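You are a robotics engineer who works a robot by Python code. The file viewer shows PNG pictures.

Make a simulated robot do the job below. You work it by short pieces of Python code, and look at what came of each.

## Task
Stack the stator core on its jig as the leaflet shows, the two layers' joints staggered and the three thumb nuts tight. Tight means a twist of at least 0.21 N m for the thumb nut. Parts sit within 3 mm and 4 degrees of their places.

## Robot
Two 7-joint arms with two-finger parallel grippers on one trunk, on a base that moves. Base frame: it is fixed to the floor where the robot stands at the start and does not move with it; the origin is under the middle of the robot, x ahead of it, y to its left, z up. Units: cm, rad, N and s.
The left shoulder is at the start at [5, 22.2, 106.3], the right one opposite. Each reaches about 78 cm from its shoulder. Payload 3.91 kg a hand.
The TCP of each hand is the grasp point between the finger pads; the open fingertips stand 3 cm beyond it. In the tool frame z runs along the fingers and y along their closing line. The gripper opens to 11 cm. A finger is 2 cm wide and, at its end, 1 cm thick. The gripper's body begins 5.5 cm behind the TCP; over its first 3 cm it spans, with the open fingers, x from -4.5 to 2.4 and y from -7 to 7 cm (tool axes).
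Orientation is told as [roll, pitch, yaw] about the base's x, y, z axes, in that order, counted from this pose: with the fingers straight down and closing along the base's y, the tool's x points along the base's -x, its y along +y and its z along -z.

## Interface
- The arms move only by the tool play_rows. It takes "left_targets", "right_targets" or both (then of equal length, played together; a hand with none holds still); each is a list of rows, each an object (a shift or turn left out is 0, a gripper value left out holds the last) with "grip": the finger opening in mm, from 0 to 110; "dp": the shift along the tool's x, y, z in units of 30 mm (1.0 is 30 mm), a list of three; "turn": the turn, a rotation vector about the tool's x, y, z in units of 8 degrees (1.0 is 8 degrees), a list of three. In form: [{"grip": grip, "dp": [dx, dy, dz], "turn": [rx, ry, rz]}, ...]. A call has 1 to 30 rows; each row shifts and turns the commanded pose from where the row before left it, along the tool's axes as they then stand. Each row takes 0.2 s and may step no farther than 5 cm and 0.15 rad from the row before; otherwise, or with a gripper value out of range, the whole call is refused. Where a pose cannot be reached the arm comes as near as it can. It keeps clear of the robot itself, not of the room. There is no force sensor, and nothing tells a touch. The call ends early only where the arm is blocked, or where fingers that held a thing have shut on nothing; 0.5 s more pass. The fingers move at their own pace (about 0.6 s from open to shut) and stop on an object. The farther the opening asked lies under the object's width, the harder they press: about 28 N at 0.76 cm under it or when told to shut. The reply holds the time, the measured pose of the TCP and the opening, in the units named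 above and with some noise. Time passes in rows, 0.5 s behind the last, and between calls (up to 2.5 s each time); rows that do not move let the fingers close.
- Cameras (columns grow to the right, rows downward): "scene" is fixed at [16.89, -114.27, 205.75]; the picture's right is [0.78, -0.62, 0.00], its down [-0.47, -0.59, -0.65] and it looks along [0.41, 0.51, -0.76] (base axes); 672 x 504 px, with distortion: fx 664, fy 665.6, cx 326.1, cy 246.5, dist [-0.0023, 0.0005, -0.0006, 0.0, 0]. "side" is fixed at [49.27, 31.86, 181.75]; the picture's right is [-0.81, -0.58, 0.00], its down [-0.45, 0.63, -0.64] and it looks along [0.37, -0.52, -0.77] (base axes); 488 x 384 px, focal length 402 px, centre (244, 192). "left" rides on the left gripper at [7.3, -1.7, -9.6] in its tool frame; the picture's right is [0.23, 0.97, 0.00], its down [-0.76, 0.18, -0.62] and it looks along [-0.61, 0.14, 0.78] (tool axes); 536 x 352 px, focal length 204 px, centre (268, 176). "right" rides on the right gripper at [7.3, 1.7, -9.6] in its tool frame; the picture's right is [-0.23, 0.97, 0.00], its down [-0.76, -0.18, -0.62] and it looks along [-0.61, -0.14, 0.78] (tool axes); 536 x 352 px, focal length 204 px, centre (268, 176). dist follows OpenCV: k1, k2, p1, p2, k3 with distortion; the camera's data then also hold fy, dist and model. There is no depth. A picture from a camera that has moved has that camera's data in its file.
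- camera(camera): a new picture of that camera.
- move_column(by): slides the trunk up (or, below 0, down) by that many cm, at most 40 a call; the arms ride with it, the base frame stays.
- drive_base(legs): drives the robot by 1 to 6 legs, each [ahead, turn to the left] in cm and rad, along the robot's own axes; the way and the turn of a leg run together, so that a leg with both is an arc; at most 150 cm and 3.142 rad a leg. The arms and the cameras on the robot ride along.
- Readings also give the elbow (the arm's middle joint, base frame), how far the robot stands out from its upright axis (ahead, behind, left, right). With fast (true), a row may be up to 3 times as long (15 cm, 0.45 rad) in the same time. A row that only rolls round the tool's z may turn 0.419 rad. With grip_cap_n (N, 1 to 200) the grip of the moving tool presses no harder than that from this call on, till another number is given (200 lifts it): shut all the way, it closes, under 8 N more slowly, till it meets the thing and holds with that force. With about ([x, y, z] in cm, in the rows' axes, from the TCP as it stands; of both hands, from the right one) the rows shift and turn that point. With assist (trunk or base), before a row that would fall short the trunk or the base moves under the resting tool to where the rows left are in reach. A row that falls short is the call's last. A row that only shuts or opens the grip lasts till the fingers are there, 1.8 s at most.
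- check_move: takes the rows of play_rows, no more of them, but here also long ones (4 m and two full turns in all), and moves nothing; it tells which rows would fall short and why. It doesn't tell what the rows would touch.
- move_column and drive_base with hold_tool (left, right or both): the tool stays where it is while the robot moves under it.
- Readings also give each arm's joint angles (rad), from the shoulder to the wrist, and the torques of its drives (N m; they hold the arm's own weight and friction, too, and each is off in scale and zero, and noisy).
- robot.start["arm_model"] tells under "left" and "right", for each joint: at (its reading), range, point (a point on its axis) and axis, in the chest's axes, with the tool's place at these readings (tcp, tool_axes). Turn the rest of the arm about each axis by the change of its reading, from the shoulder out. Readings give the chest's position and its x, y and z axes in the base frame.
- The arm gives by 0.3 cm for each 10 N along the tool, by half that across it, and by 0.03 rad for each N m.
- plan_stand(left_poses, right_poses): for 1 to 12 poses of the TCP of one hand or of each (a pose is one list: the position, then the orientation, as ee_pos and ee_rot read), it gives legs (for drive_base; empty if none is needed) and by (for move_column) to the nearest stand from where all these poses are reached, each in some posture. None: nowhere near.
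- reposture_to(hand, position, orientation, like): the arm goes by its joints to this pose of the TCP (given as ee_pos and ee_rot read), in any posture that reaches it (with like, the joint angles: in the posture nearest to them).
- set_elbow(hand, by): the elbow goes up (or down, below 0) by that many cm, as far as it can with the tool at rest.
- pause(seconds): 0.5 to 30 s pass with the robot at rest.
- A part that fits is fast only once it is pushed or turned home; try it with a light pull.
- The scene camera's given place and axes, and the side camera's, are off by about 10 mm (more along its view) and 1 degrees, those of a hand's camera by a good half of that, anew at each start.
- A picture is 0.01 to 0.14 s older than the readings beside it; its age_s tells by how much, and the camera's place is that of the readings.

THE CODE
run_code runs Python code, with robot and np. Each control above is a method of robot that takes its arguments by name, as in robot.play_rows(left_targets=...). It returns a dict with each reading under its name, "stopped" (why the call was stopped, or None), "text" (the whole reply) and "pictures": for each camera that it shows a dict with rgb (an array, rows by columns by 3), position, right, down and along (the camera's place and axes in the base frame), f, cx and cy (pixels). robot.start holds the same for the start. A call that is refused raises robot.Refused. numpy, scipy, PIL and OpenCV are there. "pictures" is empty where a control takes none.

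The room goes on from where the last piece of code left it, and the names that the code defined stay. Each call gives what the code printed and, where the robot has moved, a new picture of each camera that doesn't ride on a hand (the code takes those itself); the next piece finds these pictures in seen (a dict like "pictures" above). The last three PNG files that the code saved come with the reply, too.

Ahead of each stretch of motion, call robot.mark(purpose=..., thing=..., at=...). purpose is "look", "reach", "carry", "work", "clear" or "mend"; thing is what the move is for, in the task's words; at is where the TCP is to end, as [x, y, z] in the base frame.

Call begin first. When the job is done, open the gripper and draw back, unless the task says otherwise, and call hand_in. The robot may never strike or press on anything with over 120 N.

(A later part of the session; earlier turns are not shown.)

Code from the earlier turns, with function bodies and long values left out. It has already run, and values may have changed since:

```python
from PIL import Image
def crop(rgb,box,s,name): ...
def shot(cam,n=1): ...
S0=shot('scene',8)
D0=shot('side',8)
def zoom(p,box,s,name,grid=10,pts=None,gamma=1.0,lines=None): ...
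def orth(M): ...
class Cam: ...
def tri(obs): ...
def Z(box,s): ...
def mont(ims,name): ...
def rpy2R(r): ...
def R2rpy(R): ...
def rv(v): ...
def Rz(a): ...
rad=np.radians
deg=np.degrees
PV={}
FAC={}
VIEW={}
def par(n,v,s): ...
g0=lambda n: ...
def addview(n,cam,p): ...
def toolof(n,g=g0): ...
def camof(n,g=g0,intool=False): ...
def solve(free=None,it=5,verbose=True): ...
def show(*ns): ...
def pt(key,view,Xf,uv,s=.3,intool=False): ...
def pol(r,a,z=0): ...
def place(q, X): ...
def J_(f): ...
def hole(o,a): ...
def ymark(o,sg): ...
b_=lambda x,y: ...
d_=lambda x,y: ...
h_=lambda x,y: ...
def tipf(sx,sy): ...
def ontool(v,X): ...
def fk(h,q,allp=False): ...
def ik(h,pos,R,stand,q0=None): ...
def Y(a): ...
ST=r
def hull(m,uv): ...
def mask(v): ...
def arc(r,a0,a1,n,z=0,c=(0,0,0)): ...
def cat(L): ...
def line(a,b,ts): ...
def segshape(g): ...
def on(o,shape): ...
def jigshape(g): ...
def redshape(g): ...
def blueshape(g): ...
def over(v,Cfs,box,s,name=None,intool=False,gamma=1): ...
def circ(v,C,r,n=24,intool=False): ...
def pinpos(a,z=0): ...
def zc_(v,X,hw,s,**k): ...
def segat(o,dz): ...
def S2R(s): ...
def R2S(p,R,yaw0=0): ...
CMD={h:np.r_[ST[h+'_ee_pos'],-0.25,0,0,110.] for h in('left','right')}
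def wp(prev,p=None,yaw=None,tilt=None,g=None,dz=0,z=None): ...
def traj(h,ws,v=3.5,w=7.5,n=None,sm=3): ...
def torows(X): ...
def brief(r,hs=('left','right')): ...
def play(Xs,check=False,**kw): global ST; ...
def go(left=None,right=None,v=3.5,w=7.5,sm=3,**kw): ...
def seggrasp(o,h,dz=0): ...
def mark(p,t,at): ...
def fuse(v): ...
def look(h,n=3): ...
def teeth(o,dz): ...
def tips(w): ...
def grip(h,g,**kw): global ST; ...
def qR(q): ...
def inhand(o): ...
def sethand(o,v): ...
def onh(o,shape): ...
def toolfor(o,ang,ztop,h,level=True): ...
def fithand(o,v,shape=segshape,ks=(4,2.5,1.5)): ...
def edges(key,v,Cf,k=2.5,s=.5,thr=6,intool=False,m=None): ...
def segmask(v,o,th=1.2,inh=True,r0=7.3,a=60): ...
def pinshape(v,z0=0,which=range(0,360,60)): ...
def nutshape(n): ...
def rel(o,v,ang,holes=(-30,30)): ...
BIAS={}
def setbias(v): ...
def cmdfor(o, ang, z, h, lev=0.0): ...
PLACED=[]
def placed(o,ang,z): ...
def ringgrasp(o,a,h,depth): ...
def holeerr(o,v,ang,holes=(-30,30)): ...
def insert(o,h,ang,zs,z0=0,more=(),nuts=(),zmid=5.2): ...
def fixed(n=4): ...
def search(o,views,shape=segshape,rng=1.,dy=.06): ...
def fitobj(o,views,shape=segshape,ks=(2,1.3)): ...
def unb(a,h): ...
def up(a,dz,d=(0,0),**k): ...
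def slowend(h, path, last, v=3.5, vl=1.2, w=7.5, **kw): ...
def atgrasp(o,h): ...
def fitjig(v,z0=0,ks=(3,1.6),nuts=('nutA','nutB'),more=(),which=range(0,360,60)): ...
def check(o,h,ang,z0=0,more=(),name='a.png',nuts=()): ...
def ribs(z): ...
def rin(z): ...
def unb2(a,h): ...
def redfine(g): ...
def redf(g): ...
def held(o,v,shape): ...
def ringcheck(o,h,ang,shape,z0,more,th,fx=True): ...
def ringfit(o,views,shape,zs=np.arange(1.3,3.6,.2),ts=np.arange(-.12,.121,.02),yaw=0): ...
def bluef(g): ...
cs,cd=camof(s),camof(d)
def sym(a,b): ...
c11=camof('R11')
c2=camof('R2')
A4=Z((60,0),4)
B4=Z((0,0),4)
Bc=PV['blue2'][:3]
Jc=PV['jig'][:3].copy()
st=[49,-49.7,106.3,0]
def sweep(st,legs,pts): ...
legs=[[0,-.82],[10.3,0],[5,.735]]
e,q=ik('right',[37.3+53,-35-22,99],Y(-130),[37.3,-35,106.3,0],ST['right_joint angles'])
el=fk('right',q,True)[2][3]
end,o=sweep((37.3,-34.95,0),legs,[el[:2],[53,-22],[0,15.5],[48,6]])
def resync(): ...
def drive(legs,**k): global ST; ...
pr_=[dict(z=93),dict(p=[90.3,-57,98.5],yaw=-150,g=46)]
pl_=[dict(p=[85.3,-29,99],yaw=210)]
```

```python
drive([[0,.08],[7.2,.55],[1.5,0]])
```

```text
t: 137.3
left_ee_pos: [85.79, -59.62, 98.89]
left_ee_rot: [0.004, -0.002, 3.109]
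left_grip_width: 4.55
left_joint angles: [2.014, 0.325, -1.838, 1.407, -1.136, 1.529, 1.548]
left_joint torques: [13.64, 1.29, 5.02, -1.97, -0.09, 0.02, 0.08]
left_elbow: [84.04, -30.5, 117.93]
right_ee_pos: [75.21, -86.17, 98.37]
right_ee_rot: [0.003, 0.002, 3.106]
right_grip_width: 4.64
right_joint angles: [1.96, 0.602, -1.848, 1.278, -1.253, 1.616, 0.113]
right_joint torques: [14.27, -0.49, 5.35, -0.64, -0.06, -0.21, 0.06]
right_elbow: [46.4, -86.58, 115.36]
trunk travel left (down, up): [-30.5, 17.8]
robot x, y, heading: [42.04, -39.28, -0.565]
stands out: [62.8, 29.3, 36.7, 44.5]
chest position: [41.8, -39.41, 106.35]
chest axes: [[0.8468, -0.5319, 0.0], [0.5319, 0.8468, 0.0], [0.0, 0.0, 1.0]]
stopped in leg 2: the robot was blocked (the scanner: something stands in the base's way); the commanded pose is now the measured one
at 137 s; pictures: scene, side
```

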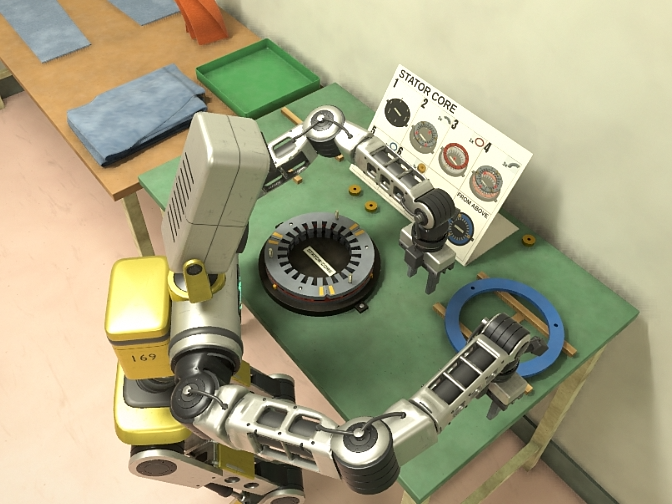

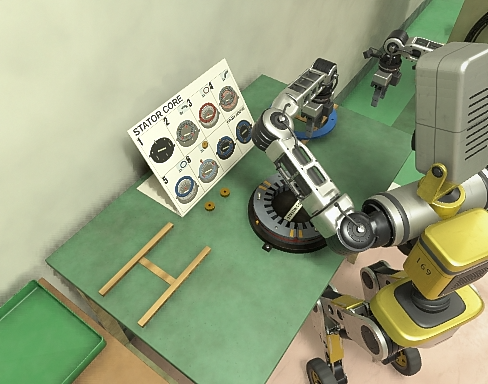

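```python
drive([[0,.425],[5.0,0]])
```

```text
t: 141.4
left_ee_pos: [93.66, -40.3, 98.91]
left_ee_rot: [0.001, -0.002, -2.752]
left_grip_width: 4.55
left_joint angles: [2.012, 0.325, -1.838, 1.408, -1.138, 1.529, 1.548]
left_joint torques: [13.84, 0.9, 5.01, -2.22, -0.09, 0.04, 0.12]
left_elbow: [80.16, -14.46, 118.01]
right_ee_pos: [94.84, -69.02, 98.42]
right_ee_rot: [0.002, 0.0, -2.757]
right_grip_width: 4.64
right_joint angles: [1.958, 0.602, -1.848, 1.279, -1.253, 1.614, 0.113]
right_joint torques: [14.05, -0.26, 5.18, -0.88, -0.05, -0.2, 0.04]
right_elbow: [68.64, -80.97, 115.36]
trunk travel left (down, up): [-30.5, 17.8]
robot x, y, heading: [45.04, -39.68, -0.14]
stands out: [62.8, 29.3, 36.7, 44.5]
chest position: [45.16, -39.81, 106.33]
chest axes: [[0.9902, -0.1399, 0.0002], [0.1399, 0.9902, 0.0], [-0.0002, 0.0, 1.0]]
stopped in leg 2: the robot was blocked; the commanded pose is now the measured one
at 141 s; pictures: scene, side
```

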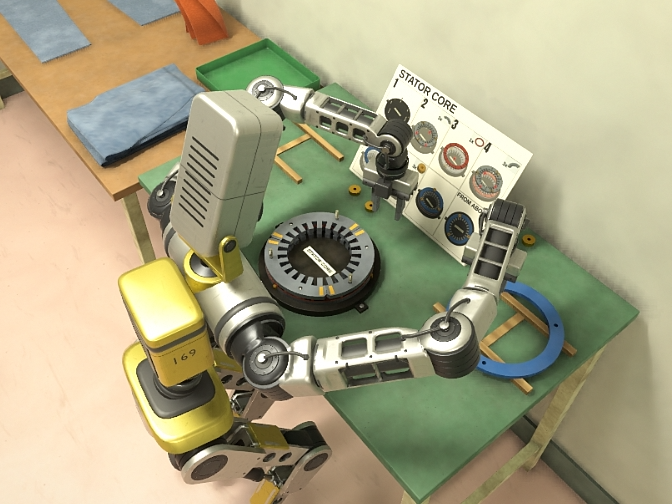

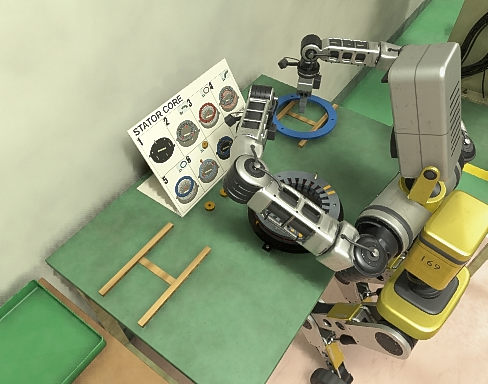

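```python
s,d=fixed()
par('jigchk',PV['jig'],[1,1,1,.1]);fitobj('jigchk',[s],jigshape);print(PV['jig'])
par('bluechk',PV['blue2'],[1,1,1,.1]);fitobj('bluechk',[s,d],blueshape);print(PV['blue2'])
for k in [k for k in FAC if 'chk' in k]: del FAC[k]
cs,cd=camof(s),camof(d)
ln=lambda c,x,z:c.proj(np.array([[x,y,z] for y in np.linspace(-90,15,20)]))
zoom(VIEW[d]['p'],(270,170,488,384),5,'a.png',grid=20,lines=[ln(cd,58.6,0),ln(cd,58.6,85)])
zoom(VIEW[s]['p'],(110,240,400,504),4,'b.png',grid=20,lines=[ln(cs,58.6,0)])
def dif(a,b): return Image.fromarray(np.clip(np.abs(a.astype(int)-b)*3,0,255).astype(np.uint8))
mont([dif(VIEW[s]['p']['rgb'],S0['rgb']),dif(VIEW[d]['p']['rgb'],D0['rgb'])],'c.png')
```

```text
jigchk [ 77.427 -36.089  87.055  -1.573] [0.084 0.108 0.172 0.011] [71] [0.14]
[ 77.463 -36.021  86.968  -1.578]
bluechk [ 97.238 -74.581  87.364   1.398] [0.023 0.016 0.027 0.003] [94, 110] [0.13, 0.105]
[ 97.214 -74.586  87.384   1.398]
at 141 s; pictures: a.png, b.png, c.png
```

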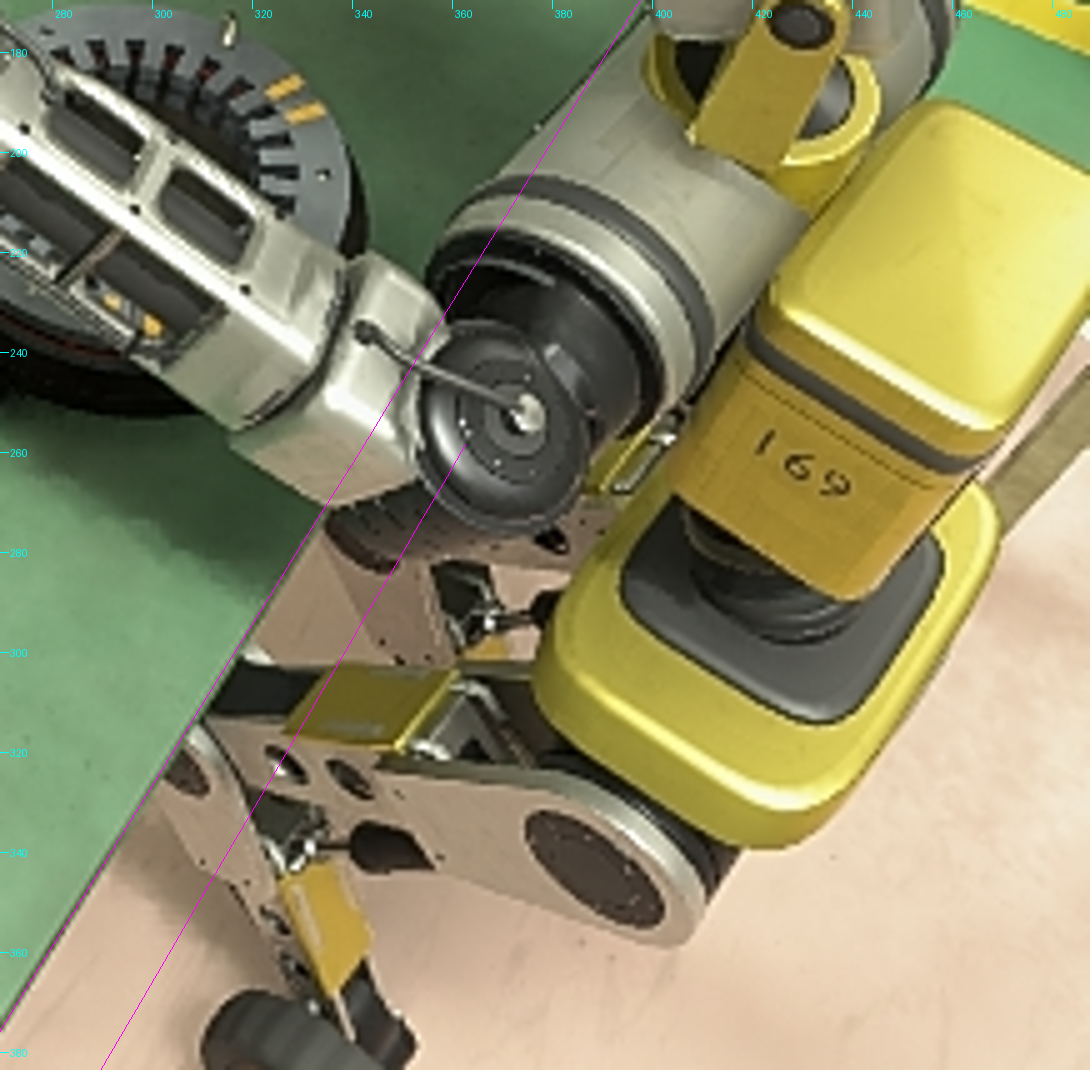

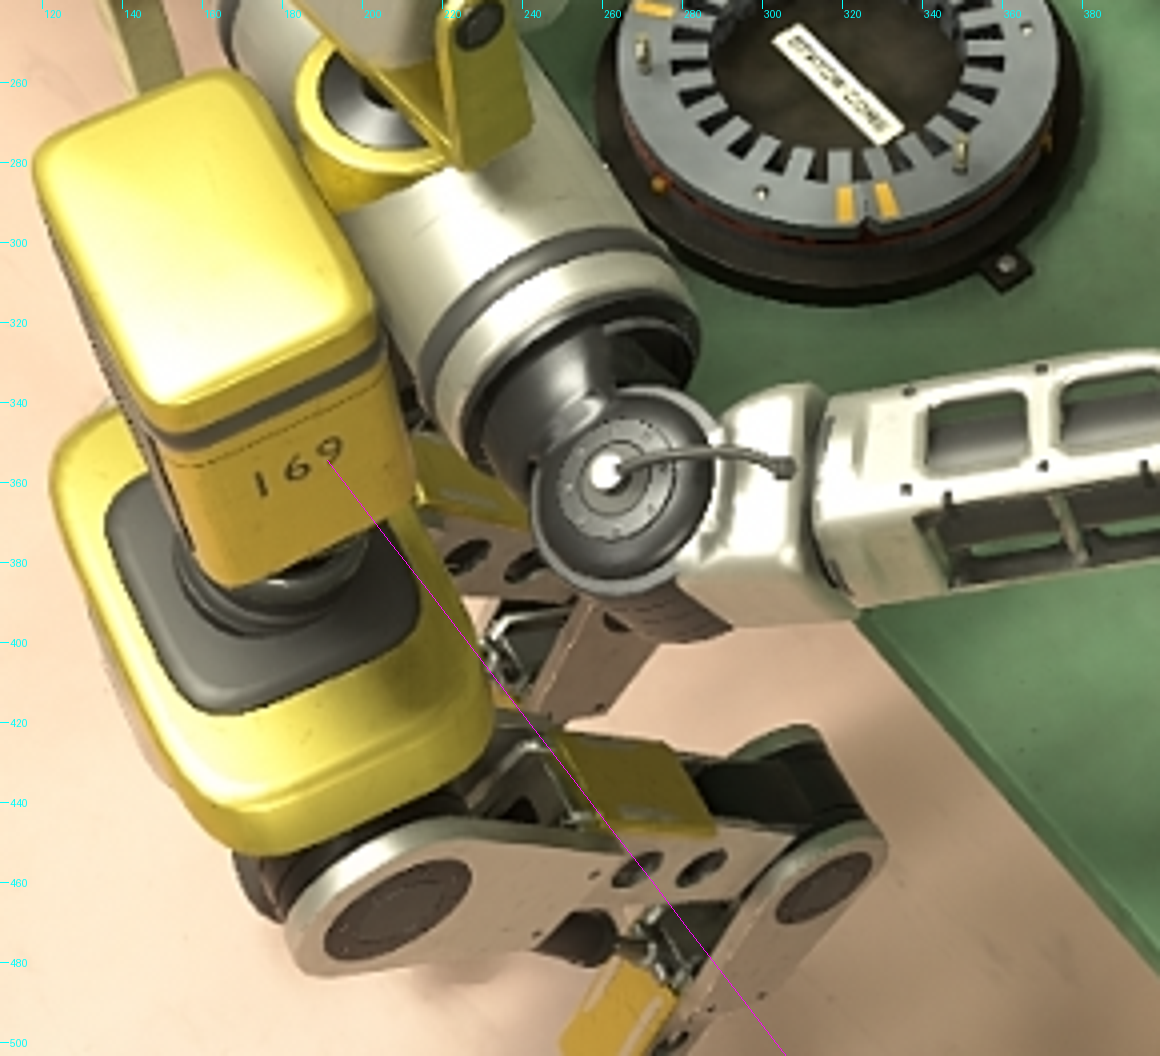

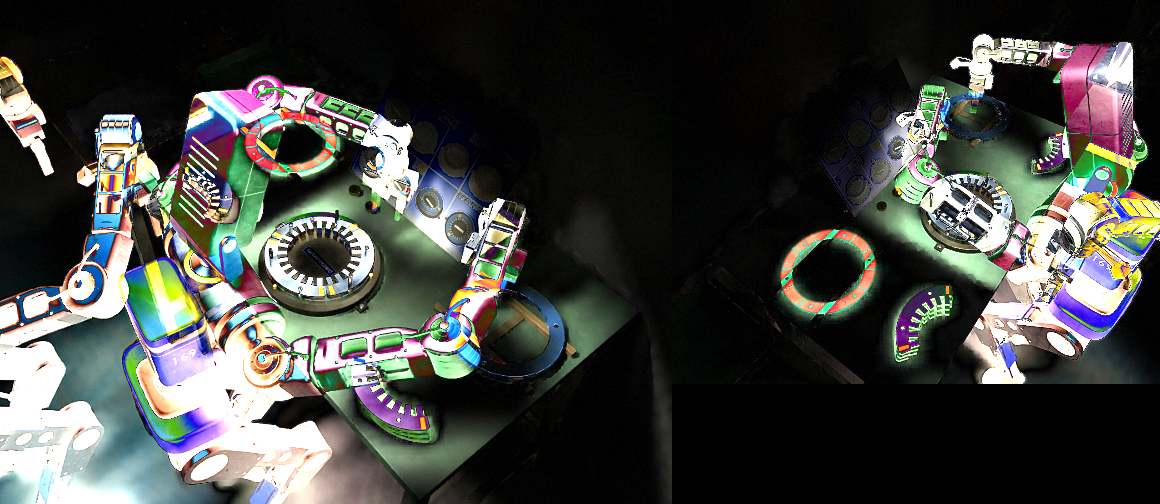

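```python
legs=[[-8,.8],[-7.5,0],[0,-1.05],[9.5,0],[3.3,.32]]
end,o=sweep((45.1,-39.75,-.14),legs,[[28.7,-37.8],[53,-22],[-29.3,-20],[8.9,17],[8.9,-17],[48,6]]);print(end,'elbow',o[:,0].min(0),'hand',o[:,1].max(0),'rear',o[o[:,2,1].argmin(),2],'front corners',o[:,3,0].max(),o[10:,3,0].max(),o[:,4,0].max(),o[-1])
st=[end[0],end[1],106.3,end[2]]
for h,p,a in [('left',Bc+pol(11,110,2.2),200),('left',Bc+pol(11,110,8),200),('right',Bc+pol(11,290,2.2),-160),('right',Bc+pol(11,290,8),-160),('left',Jc+pol(11,59.5,10),149.5),('right',Jc+pol(11,239.5,10),-210.5)]:
    e,q=ik(h,p,Y(a),st,[1.85,.5,-1.75,1.4,-1.3,1.5,1.]);print(h,np.round(p,0),a,round(e,2),q.round(2))
```

```text
(np.float64(43.632631128188905), np.float64(-50.71208998408834), -0.06999999999999962) elbow [ 43.82  -95.836] hand [ 98.007 -26.637] rear [ 20.762 -80.115] front corners 55.12798088809646 55.12798088809646 55.02531020973329 [[ 69.619 -90.427]
 [ 94.964 -76.365]
 [ 13.006 -68.614]
 [ 53.7   -34.376]
 [ 51.322 -68.293]
 [ 91.935 -48.084]]
left [ 93. -64.  90.] 200 0.0 [ 1.71 -0.25 -1.78  0.75 -1.29  1.5   1.4 ]
left [ 93. -64.  95.] 200 0.0 [ 1.81 -0.27 -1.74  0.69 -1.24  1.61  1.37]
right [101. -85.  90.] -160 0.0 [ 1.7   0.54 -1.8   0.83 -1.38  1.53 -0.15]
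right [101. -85.  95.] -160 0.0 [ 1.8   0.51 -1.78  0.77 -1.36  1.64 -0.17]
left [ 83. -27.  97.] 149.5 0.0 [ 1.97  1.12 -1.7   2.03 -1.32  1.7   0.45]
right [ 72. -45.  97.] -210.5 0.0 [ 2.12  0.03 -1.69  1.85 -1.06  1.34  2.19]
at 141 s; pictures: none, as the robot has not moved
```

```python
mark('mend','blue ring',Bc+pol(11,290,2.2))
legs=[[-8,.8],[-7.5,0],[0,-1.05],[10,0],[3.3,.32]]
drive(legs)
```

```text
t: 149.3
left_ee_pos: [92.45, -48.76, 98.86]
left_ee_rot: [0.004, -0.003, -2.702]
left_grip_width: 4.55
left_joint angles: [2.012, 0.325, -1.836, 1.408, -1.138, 1.531, 1.548]
left_joint torques: [14.0, 0.99, 5.05, -2.2, -0.1, 0.06, 0.07]
left_elbow: [77.75, -24.03, 118.11]
right_ee_pos: [95.19, -77.41, 98.33]
right_ee_rot: [0.002, -0.001, -2.705]
right_grip_width: 4.64
right_joint angles: [1.957, 0.604, -1.847, 1.279, -1.257, 1.616, 0.115]
right_joint torques: [14.24, 0.09, 5.6, -0.26, -0.06, -0.24, 0.01]
right_elbow: [69.67, -90.74, 115.44]
trunk travel left (down, up): [-30.5, 17.8]
robot x, y, heading: [43.76, -50.92, -0.092]
stands out: [62.8, 29.3, 36.7, 44.5]
chest position: [44.14, -50.87, 106.28]
chest axes: [[0.996, -0.0891, 0.0001], [0.0891, 0.996, 0.0001], [-0.0001, -0.0001, 1.0]]
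at 149 s; pictures: scene, side
```

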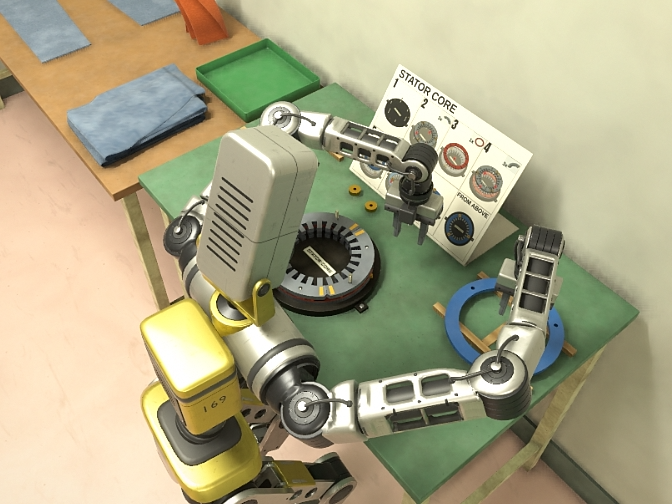

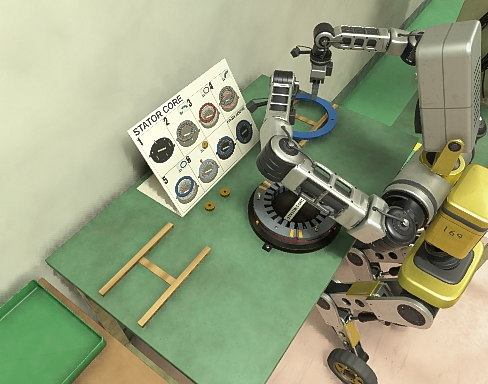

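```python
def bgrasp(h,depth):
    q=PV['blue2'];al=110 if h=='left' else 290
    return dict(p=q[:3]+pol(11.03,al,3-depth),yaw=200 if h=='left' else -160)
aL=bgrasp('left',-.9);aR=bgrasp('right',-.9)
mark('reach','blue ring',bgrasp('right',.8)['p'])
pl_=[up(aL,3),aL];pr_=[up(aR,3),aR]
go(pl_,pr_,v=2.5,check=True);go(pl_,pr_,v=2.5)
def both(o='blue2'):
    vl,vr=look('left'),look('right');fitobj(o,[vl,vr],bluef,ks=(4,2.5,1.5));setbias(vl);setbias(vr);print(BIAS)
    mont([over(x,[on(o,bluef)],(0,0,536,250),3) for x in (vl,)],'a.png');mont([over(x,[on(o,bluef)],(0,0,536,250),3) for x in (vr,)],'b.png');return vl,vr
vl,vr=both()
```

```text
10 every row is in reach
t 151.8 stopped None chest [44.15, -50.86, 106.28]
left [ 93.39 -64.16  91.35 200.37] err [-0.051  0.061  0.066  0.374 -0.004  0.   ] w 4.55 
   q [1.792, -0.208, -1.85, 0.836, -1.189, 1.48, 1.44] tq [14.72, 2.83, 3.62, -1.62, -0.07, -0.01, 0.14]
right [ 101.02  -84.9    91.19 -160.08] err [ 0.034  0.051 -0.094 -0.085 -0.002 -0.005] w 4.64 
   q [1.766, 0.522, -1.873, 0.848, -1.314, 1.529, -0.143] tq [15.25, -0.33, 4.24, -0.5, -0.03, -0.29, 0.01]
L24 cam-derived minus ee [ 0.16 -0.07  0.05] [ 0.001 -0.001  0.   ]
R19 cam-derived minus ee [-0.17 -0.09  0.21] [-0.     0.001  0.003]
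blue2 [ 97.234 -74.56   87.382   1.398] [0.017 0.014 0.02  0.001] [149, 146] [0.11, 0.105]
{'left': array([-0.03 , -0.124,  0.046,  0.312, -0.003,  0.001]), 'right': array([-0.099, -0.013, -0.006,  0.032, -0.002, -0.004])}
at 152 s; pictures: scene, side, a.png, b.png
```

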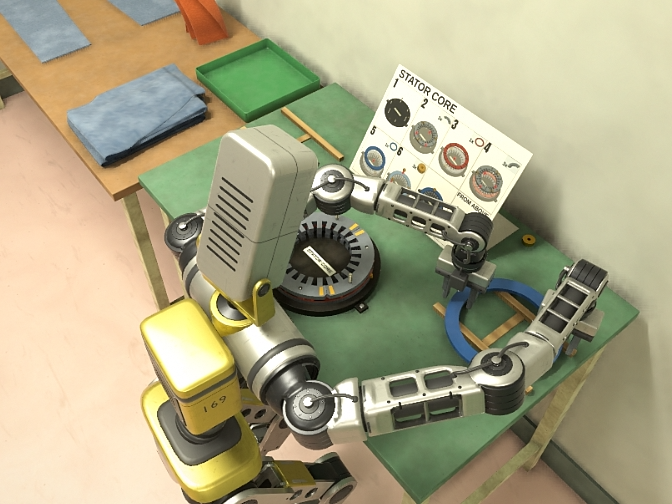

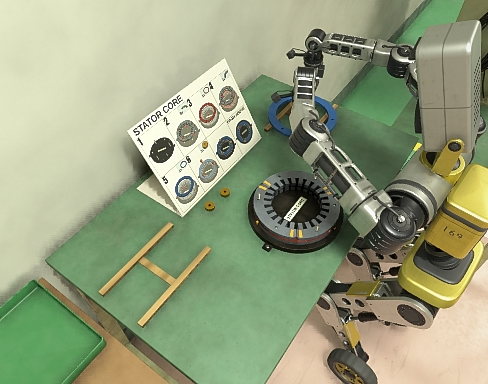

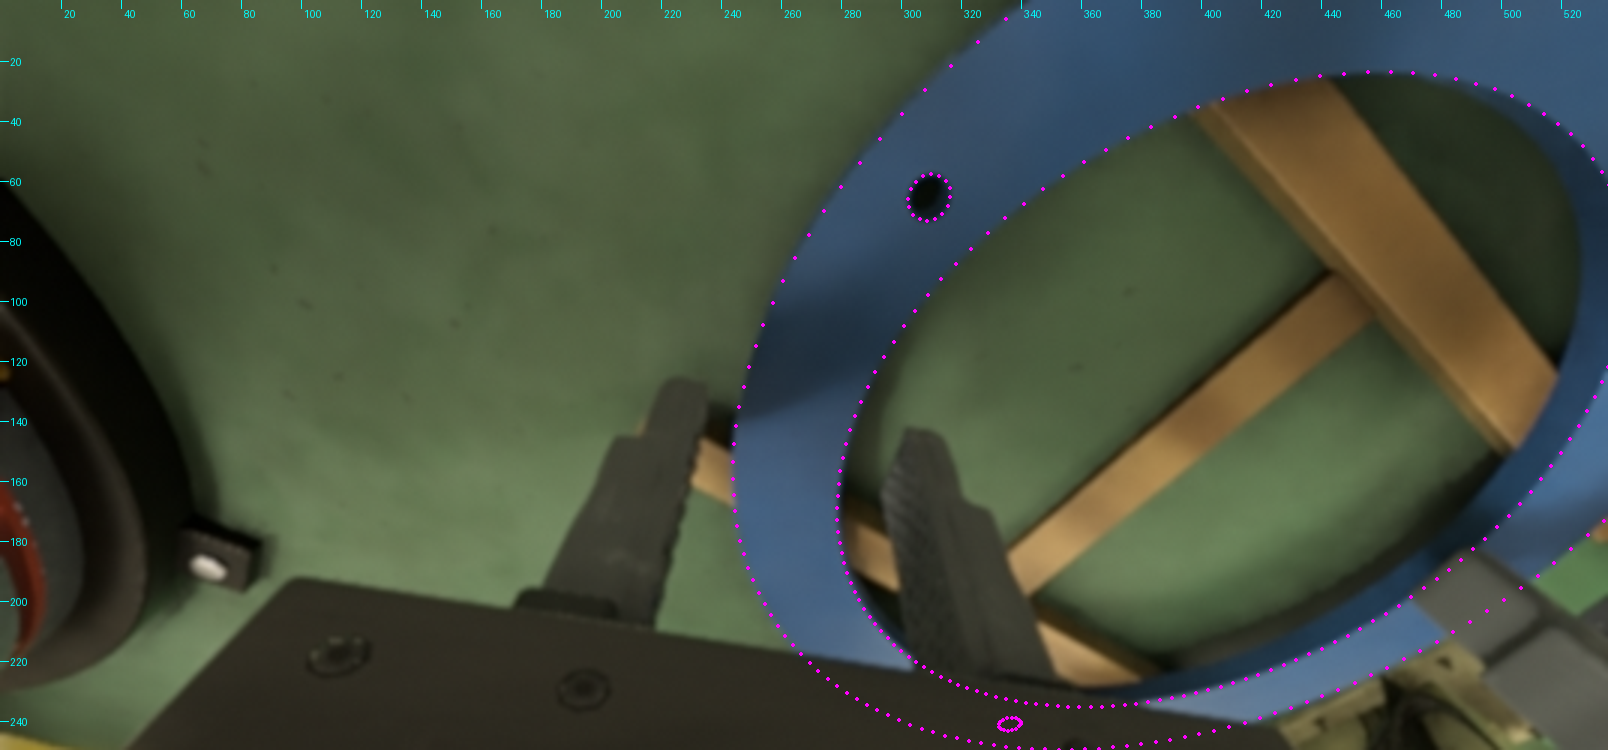

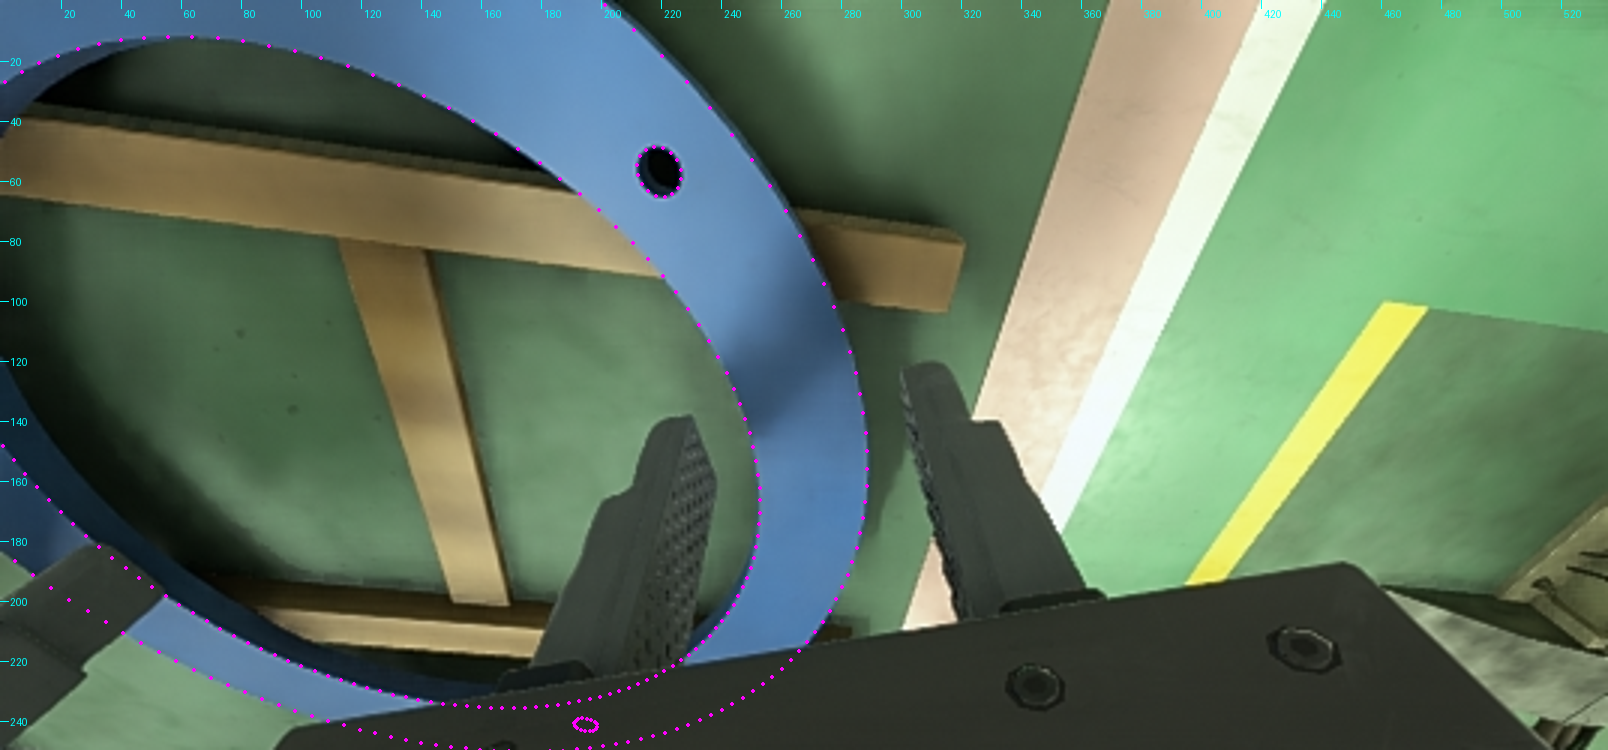

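```python
def grip2(g):
    global ST
    ST=robot.play_rows(left_targets=[dict(grip=float(g))],right_targets=[dict(grip=float(g))]);CMD['left'][6]=CMD['right'][6]=g;brief(ST)
RC=None
def go2(ws,v=2.5,w=4,sm=3,**kw):
    # ws: way points of the ring's centre (p, yaw); both hands follow rigidly
    CMD['ring']=RC.copy();X=traj('ring',ws,v,w,sm=sm);del CMD['ring'];Xs={}
    for h in('left','right'):
        Xh=np.tile(CMD[h],(len(X),1))
        for i,x in enumerate(X):
            R=Rz(rad(x[3]-RC[3]));Xh[i,:3]=x[:3]+R@(CMD[h][:3]-RC[:3]);Xh[i,3]+=x[3]-RC[3];Xh[i,4:6]=R[:2,:2]@CMD[h][4:6]
        Xs[h]=Xh
    r=play(Xs,**kw)
    if not kw.get('check'): RC[:]=X[-1]
go([unb2(bgrasp('left',.78),'left')],[unb2(bgrasp('right',.78),'right')],v=.7,sm=1)
vl,vr=both()
for x in(vl,vr): sethand('blue2',x);print(PV['h_blue2'])
grip2(0)
RC=np.r_[PV['blue2'][:3],deg(PV['blue2'][3]),0,0,0]
mark('carry','blue ring',Jc+pol(11,239.5,6.3))
go2([dict(p=RC[:3]+[-.5,1,3])],v=1,sm=2)
yawJ=deg(PV['jig'][3])+120
pathB=[dict(p=[RC[0]-3,RC[1]+5,95.6],yaw=RC[3]-4),dict(p=Jc+[1,-2,8.9],yaw=yawJ+1.5),dict(p=Jc+[0,0,7.8],yaw=yawJ)]
go2(pathB,check=True)
par('blue3',np.r_[RC[:3],rad(RC[3]),0,0],[1,1,1,.1,.1,.1]);vl,vr=both('blue3')
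```

```text
t 152.7 stopped None chest [44.15, -50.86, 106.28]
left [ 93.45 -64.1   89.52 199.8 ] err [-0.042 -0.029 -0.035  0.113 -0.005  0.001] w 4.55 
   q [1.765, -0.201, -1.866, 0.855, -1.204, 1.449, 1.44] tq [14.48, 1.6, 3.68, -1.9, -0.11, 0.01, 0.12]
right [ 100.98  -84.88   89.67 -159.97] err [-0.126  0.031  0.063  0.062 -0.002 -0.005] w 4.64 
   q [1.737, 0.527, -1.874, 0.857, -1.323, 1.497, -0.14] tq [15.94, 0.44, 4.16, -0.43, -0.02, -0.15, 0.07]
L25 cam-derived minus ee [ 0.22 -0.12  0.02] [-0. -0.  0.]
R20 cam-derived minus ee [-0.1  -0.08 -0.04] [-0.001  0.002  0.001]
blue2 [ 97.235 -74.559  87.382   1.397] [0.003 0.003 0.004 0.001] [114, 117] [0.185, 0.115]
{'left': array([-0.054, -0.12 , -0.014,  0.098, -0.004,  0.001]), 'right': array([-0.203, -0.035, -0.007,  0.11 , -0.003, -0.004])}
[  0.067 -11.035  -2.194   1.052   0.      0.   ]
[ 0.115 11.024 -2.175  1.047  0.     0.   ]
t 153.7 stopped None chest [44.14, -50.85, 106.28]
left [ 93.45 -64.26  89.56 200.09] err [-0.042 -0.189  0.005  0.399 -0.006 -0.004] w 2.97 
   q [1.765, -0.201, -1.866, 0.857, -1.206, 1.445, 1.445] tq [14.66, 2.63, 3.53, -1.91, -0.09, 0.34, 0.07]
right [ 101.02  -84.86   89.71 -159.86] err [-0.086  0.051  0.103  0.177 -0.001 -0.001] w 3.0 
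   q [1.735, 0.52, -1.873, 0.843, -1.318, 1.504, -0.147] tq [16.09, 1.74, 3.95, -1.12, -0.57, -0.39, 0.03]
t 155.1 stopped None chest [44.18, -50.87, 106.28]
left [ 93.12 -63.1   92.46 199.86] err [ 0.128 -0.029 -0.095  0.171 -0.006 -0.   ] w 2.97 
   q [1.824, -0.15, -1.838, 0.929, -1.185, 1.48, 1.466] tq [15.33, 3.26, 3.75, -1.91, -0.15, 0.69, 0.04]
right [ 100.55  -83.77   92.42 -159.86] err [-0.056  0.141 -0.187  0.177 -0.001 -0.001] w 3.0 
   q [1.787, 0.522, -1.861, 0.883, -1.312, 1.555, -0.108] tq [17.62, 0.88, 4.75, -1.53, -0.6, -0.2, -0.04]
20 every row is in reach
L26 cam-derived minus ee [ 0.12 -0.05  0.06] [0.001 0.001 0.001]
R21 cam-derived minus ee [-0.09 -0.06  0.17] [ 0.     0.003 -0.001]
blue3 [ 96.893 -73.454  90.301   1.396  -0.001  -0.   ] [0.032 0.032 0.035 0.001 0.002 0.001] [84, 96] [0.15, 0.155]
{'left': array([ 0.112, -0.063, -0.1  ,  0.174, -0.006,  0.   ]), 'right': array([-0.024,  0.12 , -0.065,  0.08 ,  0.   ,  0.   ])}
at 155 s; pictures: scene, side, a.png, b.png
```

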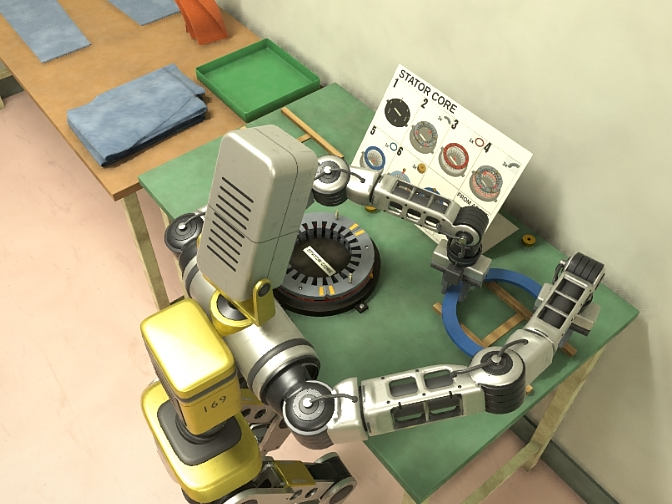

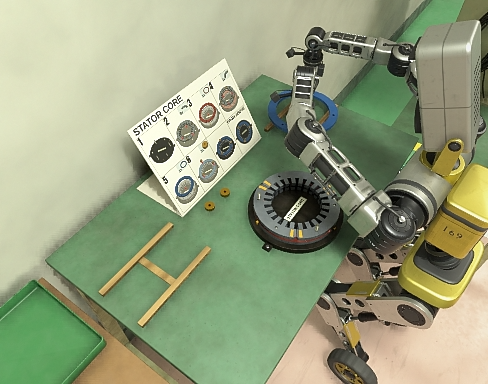

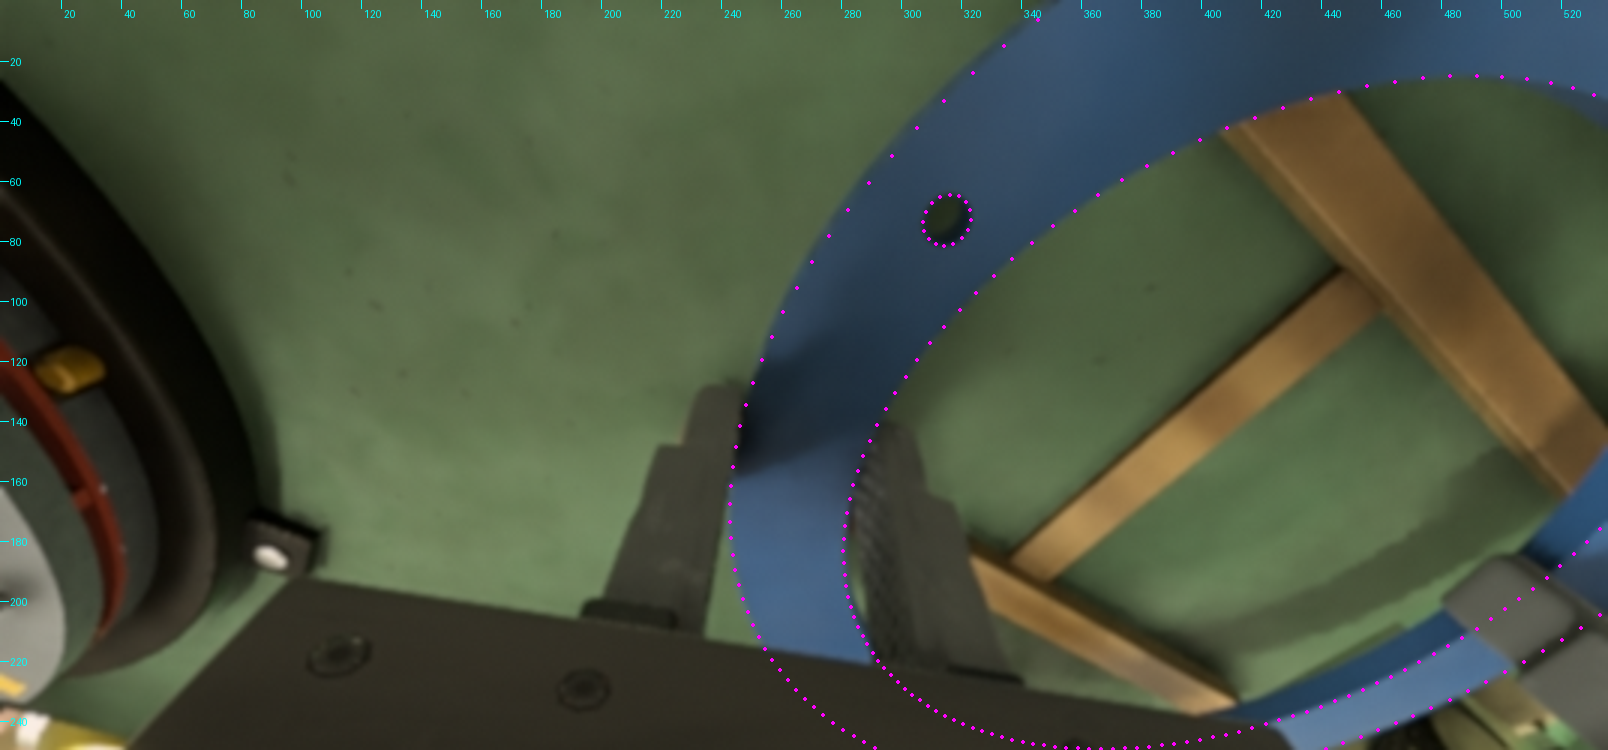

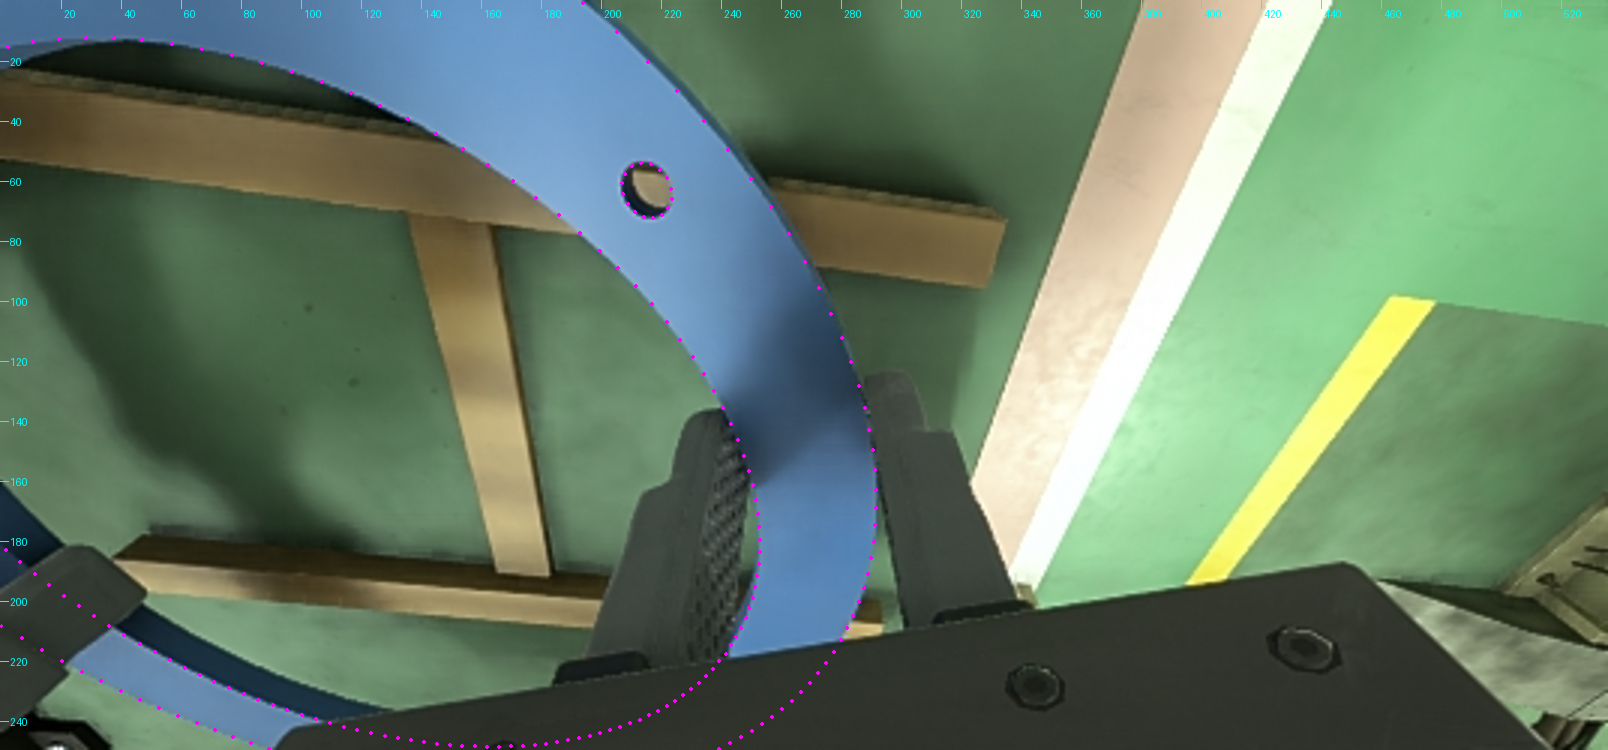

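```python
go2(pathB,v=2.1)
NB=[3]
def bluecheck():
    NB[0]+=1;o='blue%d'%NB[0];par(o,np.r_[RC[:3],rad(RC[3]),0,0],[1,1,1,.1,.1,.1])
    vs=[look('left'),look('right')];fitobj(o,vs,bluef,ks=(4,2.5,1.5))
    for v in vs:
        V=VIEW[v];V['hm']=V['hm0']=segmask(v,o,.9,False,9.4,180)
        for x in PLACED: V['hm']=V['hm']|segmask(v,x,inh=False)
    for k in (3,2,1.3):
        for v in vs:
            V=VIEW[v];m0=mask(v)|V['hm0'];n=[edges(v+'jige',v,on('jig',jigshape),k,thr=4)]+[edges(v+x+'e',v,on(x,segshape),k,m=m0) for x in PLACED[3:]]
        solve([o]+['v_'+v for v in vs],it=2,verbose=False)
    print(n,'ring-jig',(PV[o][:3]-Jc).round(3),'yaw',round(deg(PV[o][3])-yawJ,2),'true-cmd',(PV[o][:3]-RC[:3]).round(3))
    print([(place(PV[o],pol(11,a-120))-pinpos(a)).round(2) for a in(0,120,240)])
    for v,nm in zip(vs,'ab'): over(v,[on(o,bluef),on('jig',jigshape)]+[on(x,segshape) for x in PLACED[3:]],(0,0,536,250),3,nm+'.png',gamma=.8)
    return o
o=bluecheck()
```

```text
t 160.4 stopped None chest [44.19, -50.77, 106.3]
left [ 83.1  -26.57  96.89 149.43] err [-0.075 -0.109 -0.051  0.234 -0.006 -0.   ] w 2.97 
   q [2.042, 1.166, -1.78, 2.068, -1.299, 1.677, 0.454] tq [8.88, -2.48, 5.56, -1.4, 0.11, 0.28, -0.18]
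right [  71.98  -45.66   96.95 -210.4 ] err [ 0.042 -0.066 -0.043  0.126 -0.001  0.002] w 3.0 
   q [2.185, -0.005, -1.735, 1.85, -1.0, 1.279, 2.159] tq [9.88, 4.35, 5.7, -2.76, -0.18, 0.02, -0.01]
L27 cam-derived minus ee [ 0.02 -0.09  0.01] [ 0.001  0.004 -0.   ]
R22 cam-derived minus ee [-0.13  0.01  0.08] [-0.    -0.001 -0.002]
blue4 [ 77.511 -36.117  94.723   0.517  -0.003   0.   ] [0.033 0.033 0.036 0.001 0.002 0.002] [99, 59] [0.14, 0.19]
[30, 14, 28, 97] ring-jig [ 0.049 -0.089  7.718] yaw 0.01 true-cmd [ 0.049 -0.089 -0.082]
[array([ 0.05, -0.09,  7.74]), array([ 0.05, -0.09,  7.72]), array([ 0.05, -0.09,  7.69])]
at 160 s; pictures: scene, side, a.png, b.png
```

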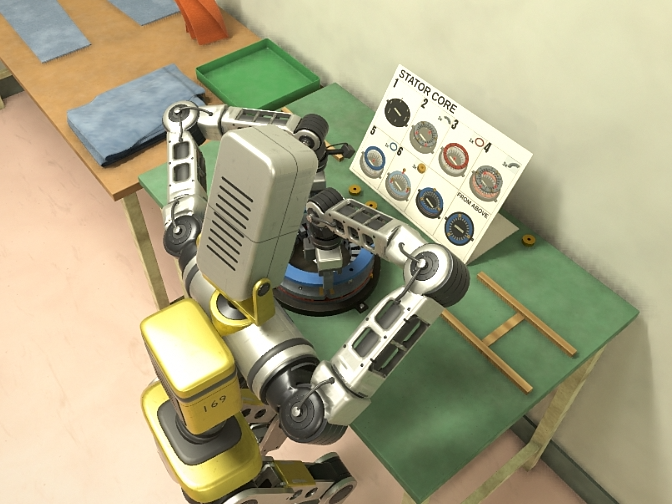

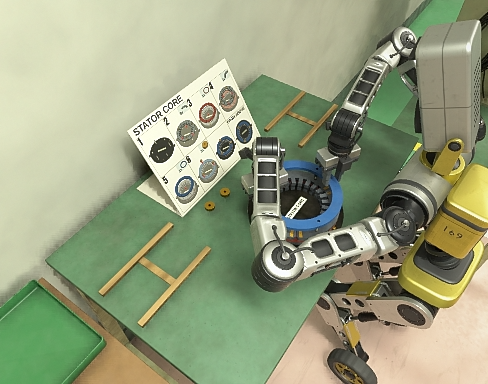

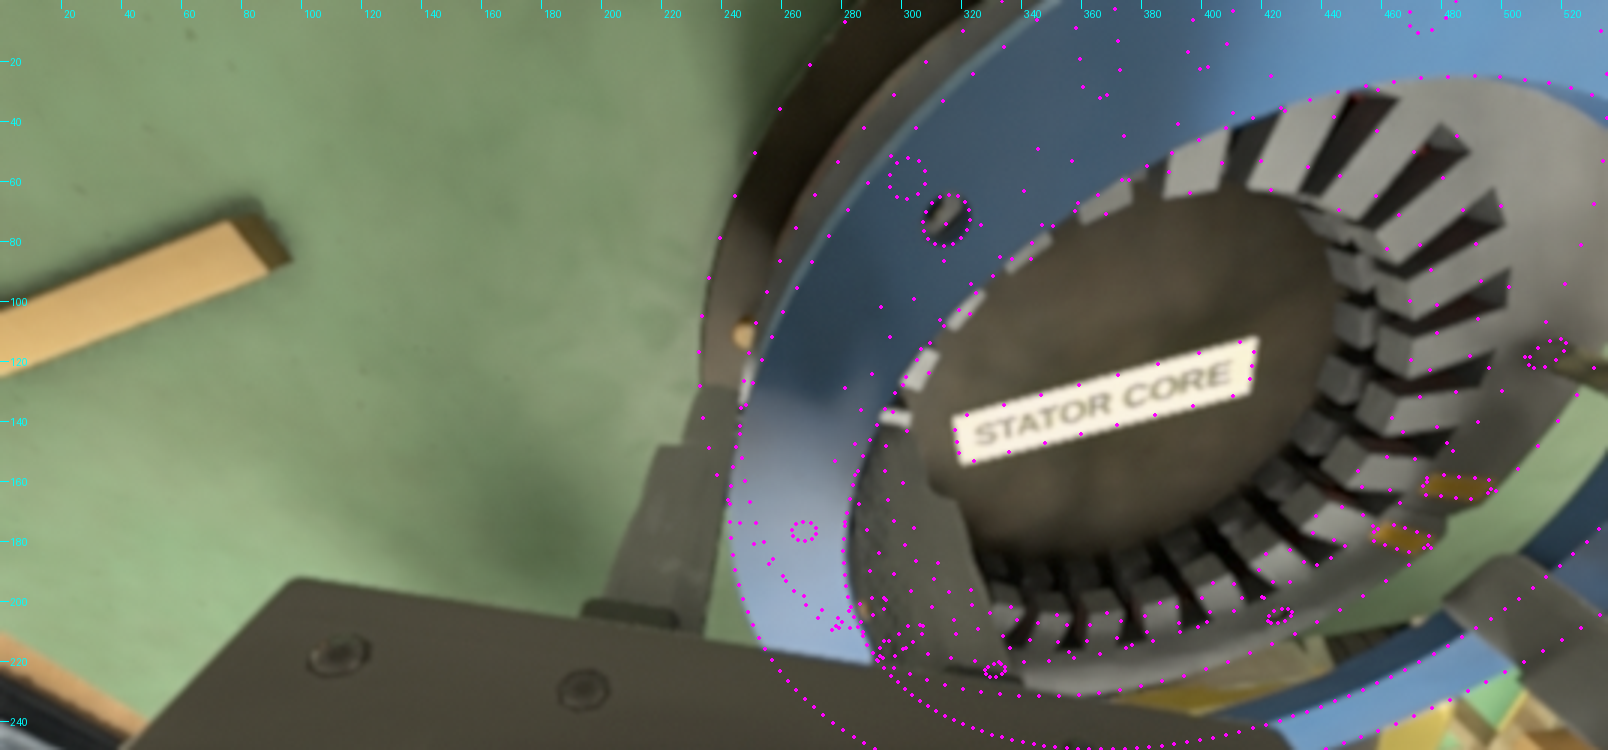

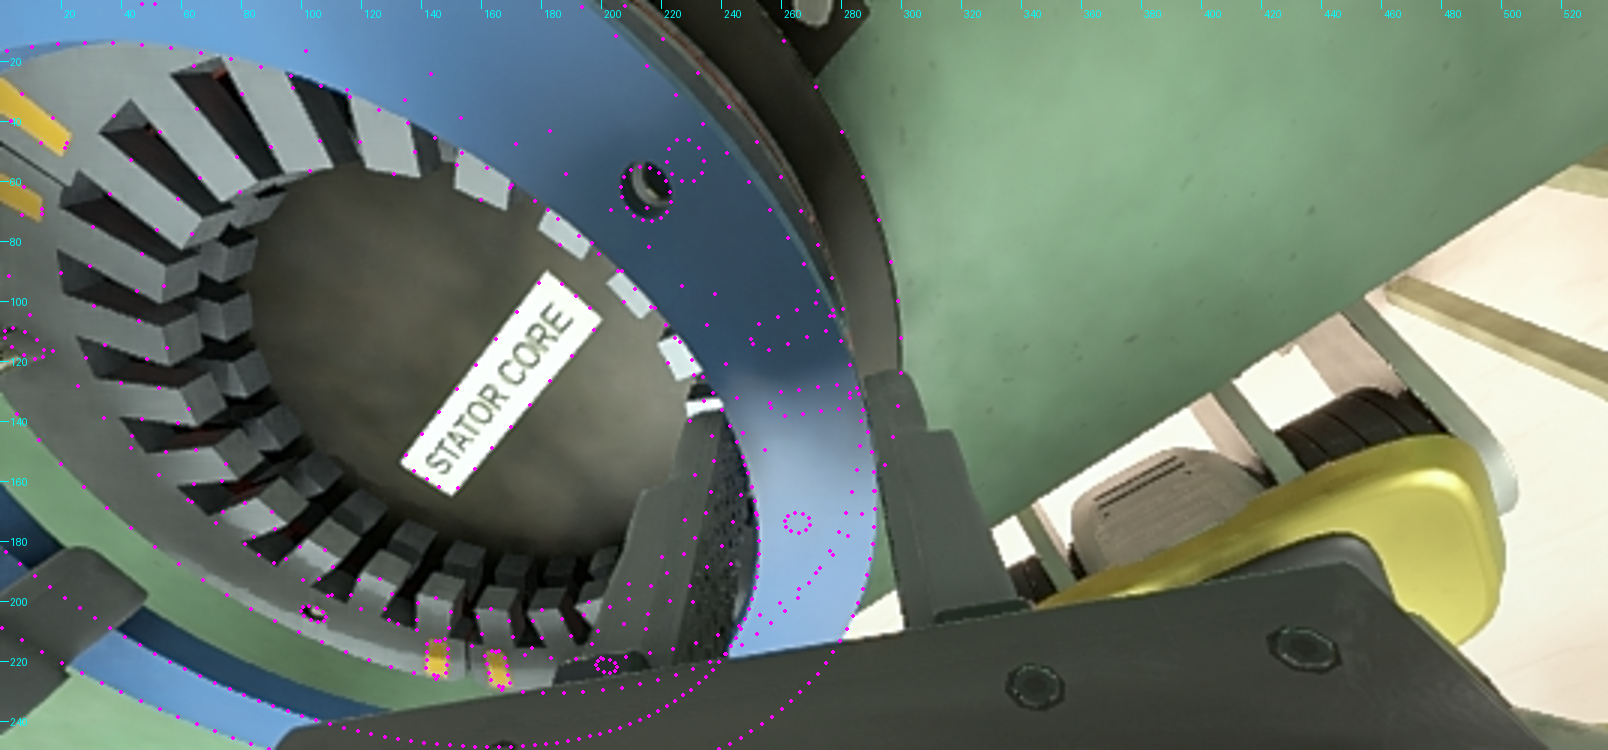

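```python
go2([dict(p=RC[:3]+[-.04,.07,-.4]),dict(dz=-1.2)],v=.4,sm=1)
o=bluecheck()
if np.abs(PV[o][4:]).max()<.02:
    e=PV[o][:3]-Jc-[.01,-.02,0]
    go2([dict(p=RC[:3]+[-.7*e[0],-.7*e[1],-.6]),dict(z=Jc[2]+4.1)],v=.4,sm=2)
    o=bluecheck()
```

```text
t 161.8 stopped None chest [44.18, -50.76, 106.3]
left [ 83.17 -26.4   95.37 149.31] err [ 0.035 -0.009  0.029  0.12  -0.004 -0.001] w 2.97 
   q [2.011, 1.176, -1.794, 2.082, -1.333, 1.648, 0.452] tq [8.93, -2.49, 5.67, -1.55, -0.02, 0.16, -0.16]
right [  71.94  -45.29   95.47 -210.4 ] err [0.042 0.234 0.077 0.126 0.001 0.001] w 3.0 
   q [2.166, -0.019, -1.761, 1.862, -1.03, 1.243, 2.176] tq [9.92, 4.4, 4.87, -1.98, -0.09, 0.09, -0.03]
L28 cam-derived minus ee [0.08 0.   0.02] [0.002 0.003 0.003]
R23 cam-derived minus ee [-0.09 -0.18 -0.12] [-0.001 -0.    -0.003]
blue5 [ 77.522 -35.912  93.15    0.515  -0.001  -0.002] [0.033 0.033 0.036 0.001 0.002 0.002] [60, 92] [0.275, 0.125]
[30, 8, 27, 64] ring-jig [0.05  0.054 6.198] yaw 0.19 true-cmd [ 0.09  -0.016 -0.002]
[array([0.09, 0.05, 6.19]), array([0.03, 0.09, 6.23]), array([0.03, 0.02, 6.17])]
t 163.4 stopped None chest [44.07, -50.82, 106.41]
left [ 82.96 -26.53  93.89 149.31] err [-0.146 -0.087  0.649  0.119 -0.006 -0.   ] w 2.97 
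   q [1.974, 1.182, -1.805, 2.094, -1.365, 1.614, 0.454] tq [3.76, -2.62, 1.67, 0.41, -0.09, -0.38, -0.04]
right [  71.74  -45.46   94.03 -210.52] err [-0.13   0.116  0.737  0.012 -0.002 -0.003] w 3.0 
   q [2.149, -0.03, -1.789, 1.876, -1.058, 1.213, 2.19] tq [6.92, 1.79, 1.65, 0.5, -0.17, -0.57, 0.11]
L29 cam-derived minus ee [ 0.09 -0.07  0.14] [0.003 0.002 0.002]
R24 cam-derived minus ee [-0.08 -0.09  0.07] [ 0.002 -0.002 -0.   ]
blue6 [ 77.374 -36.001  90.972   0.518  -0.036  -0.005] [0.034 0.034 0.04  0.002 0.003 0.003] [41, 55] [0.495, 0.455]
[29, 3, 28, 23] ring-jig [-0.073  0.048  3.938] yaw 0.44 true-cmd [-0.005  0.029 -0.162]
[array([0.01, 0.05, 4.14]), array([-0.11,  0.12,  4.01]), array([-0.11, -0.03,  3.67])]
at 163 s; pictures: scene, side, a.png, b.png
```

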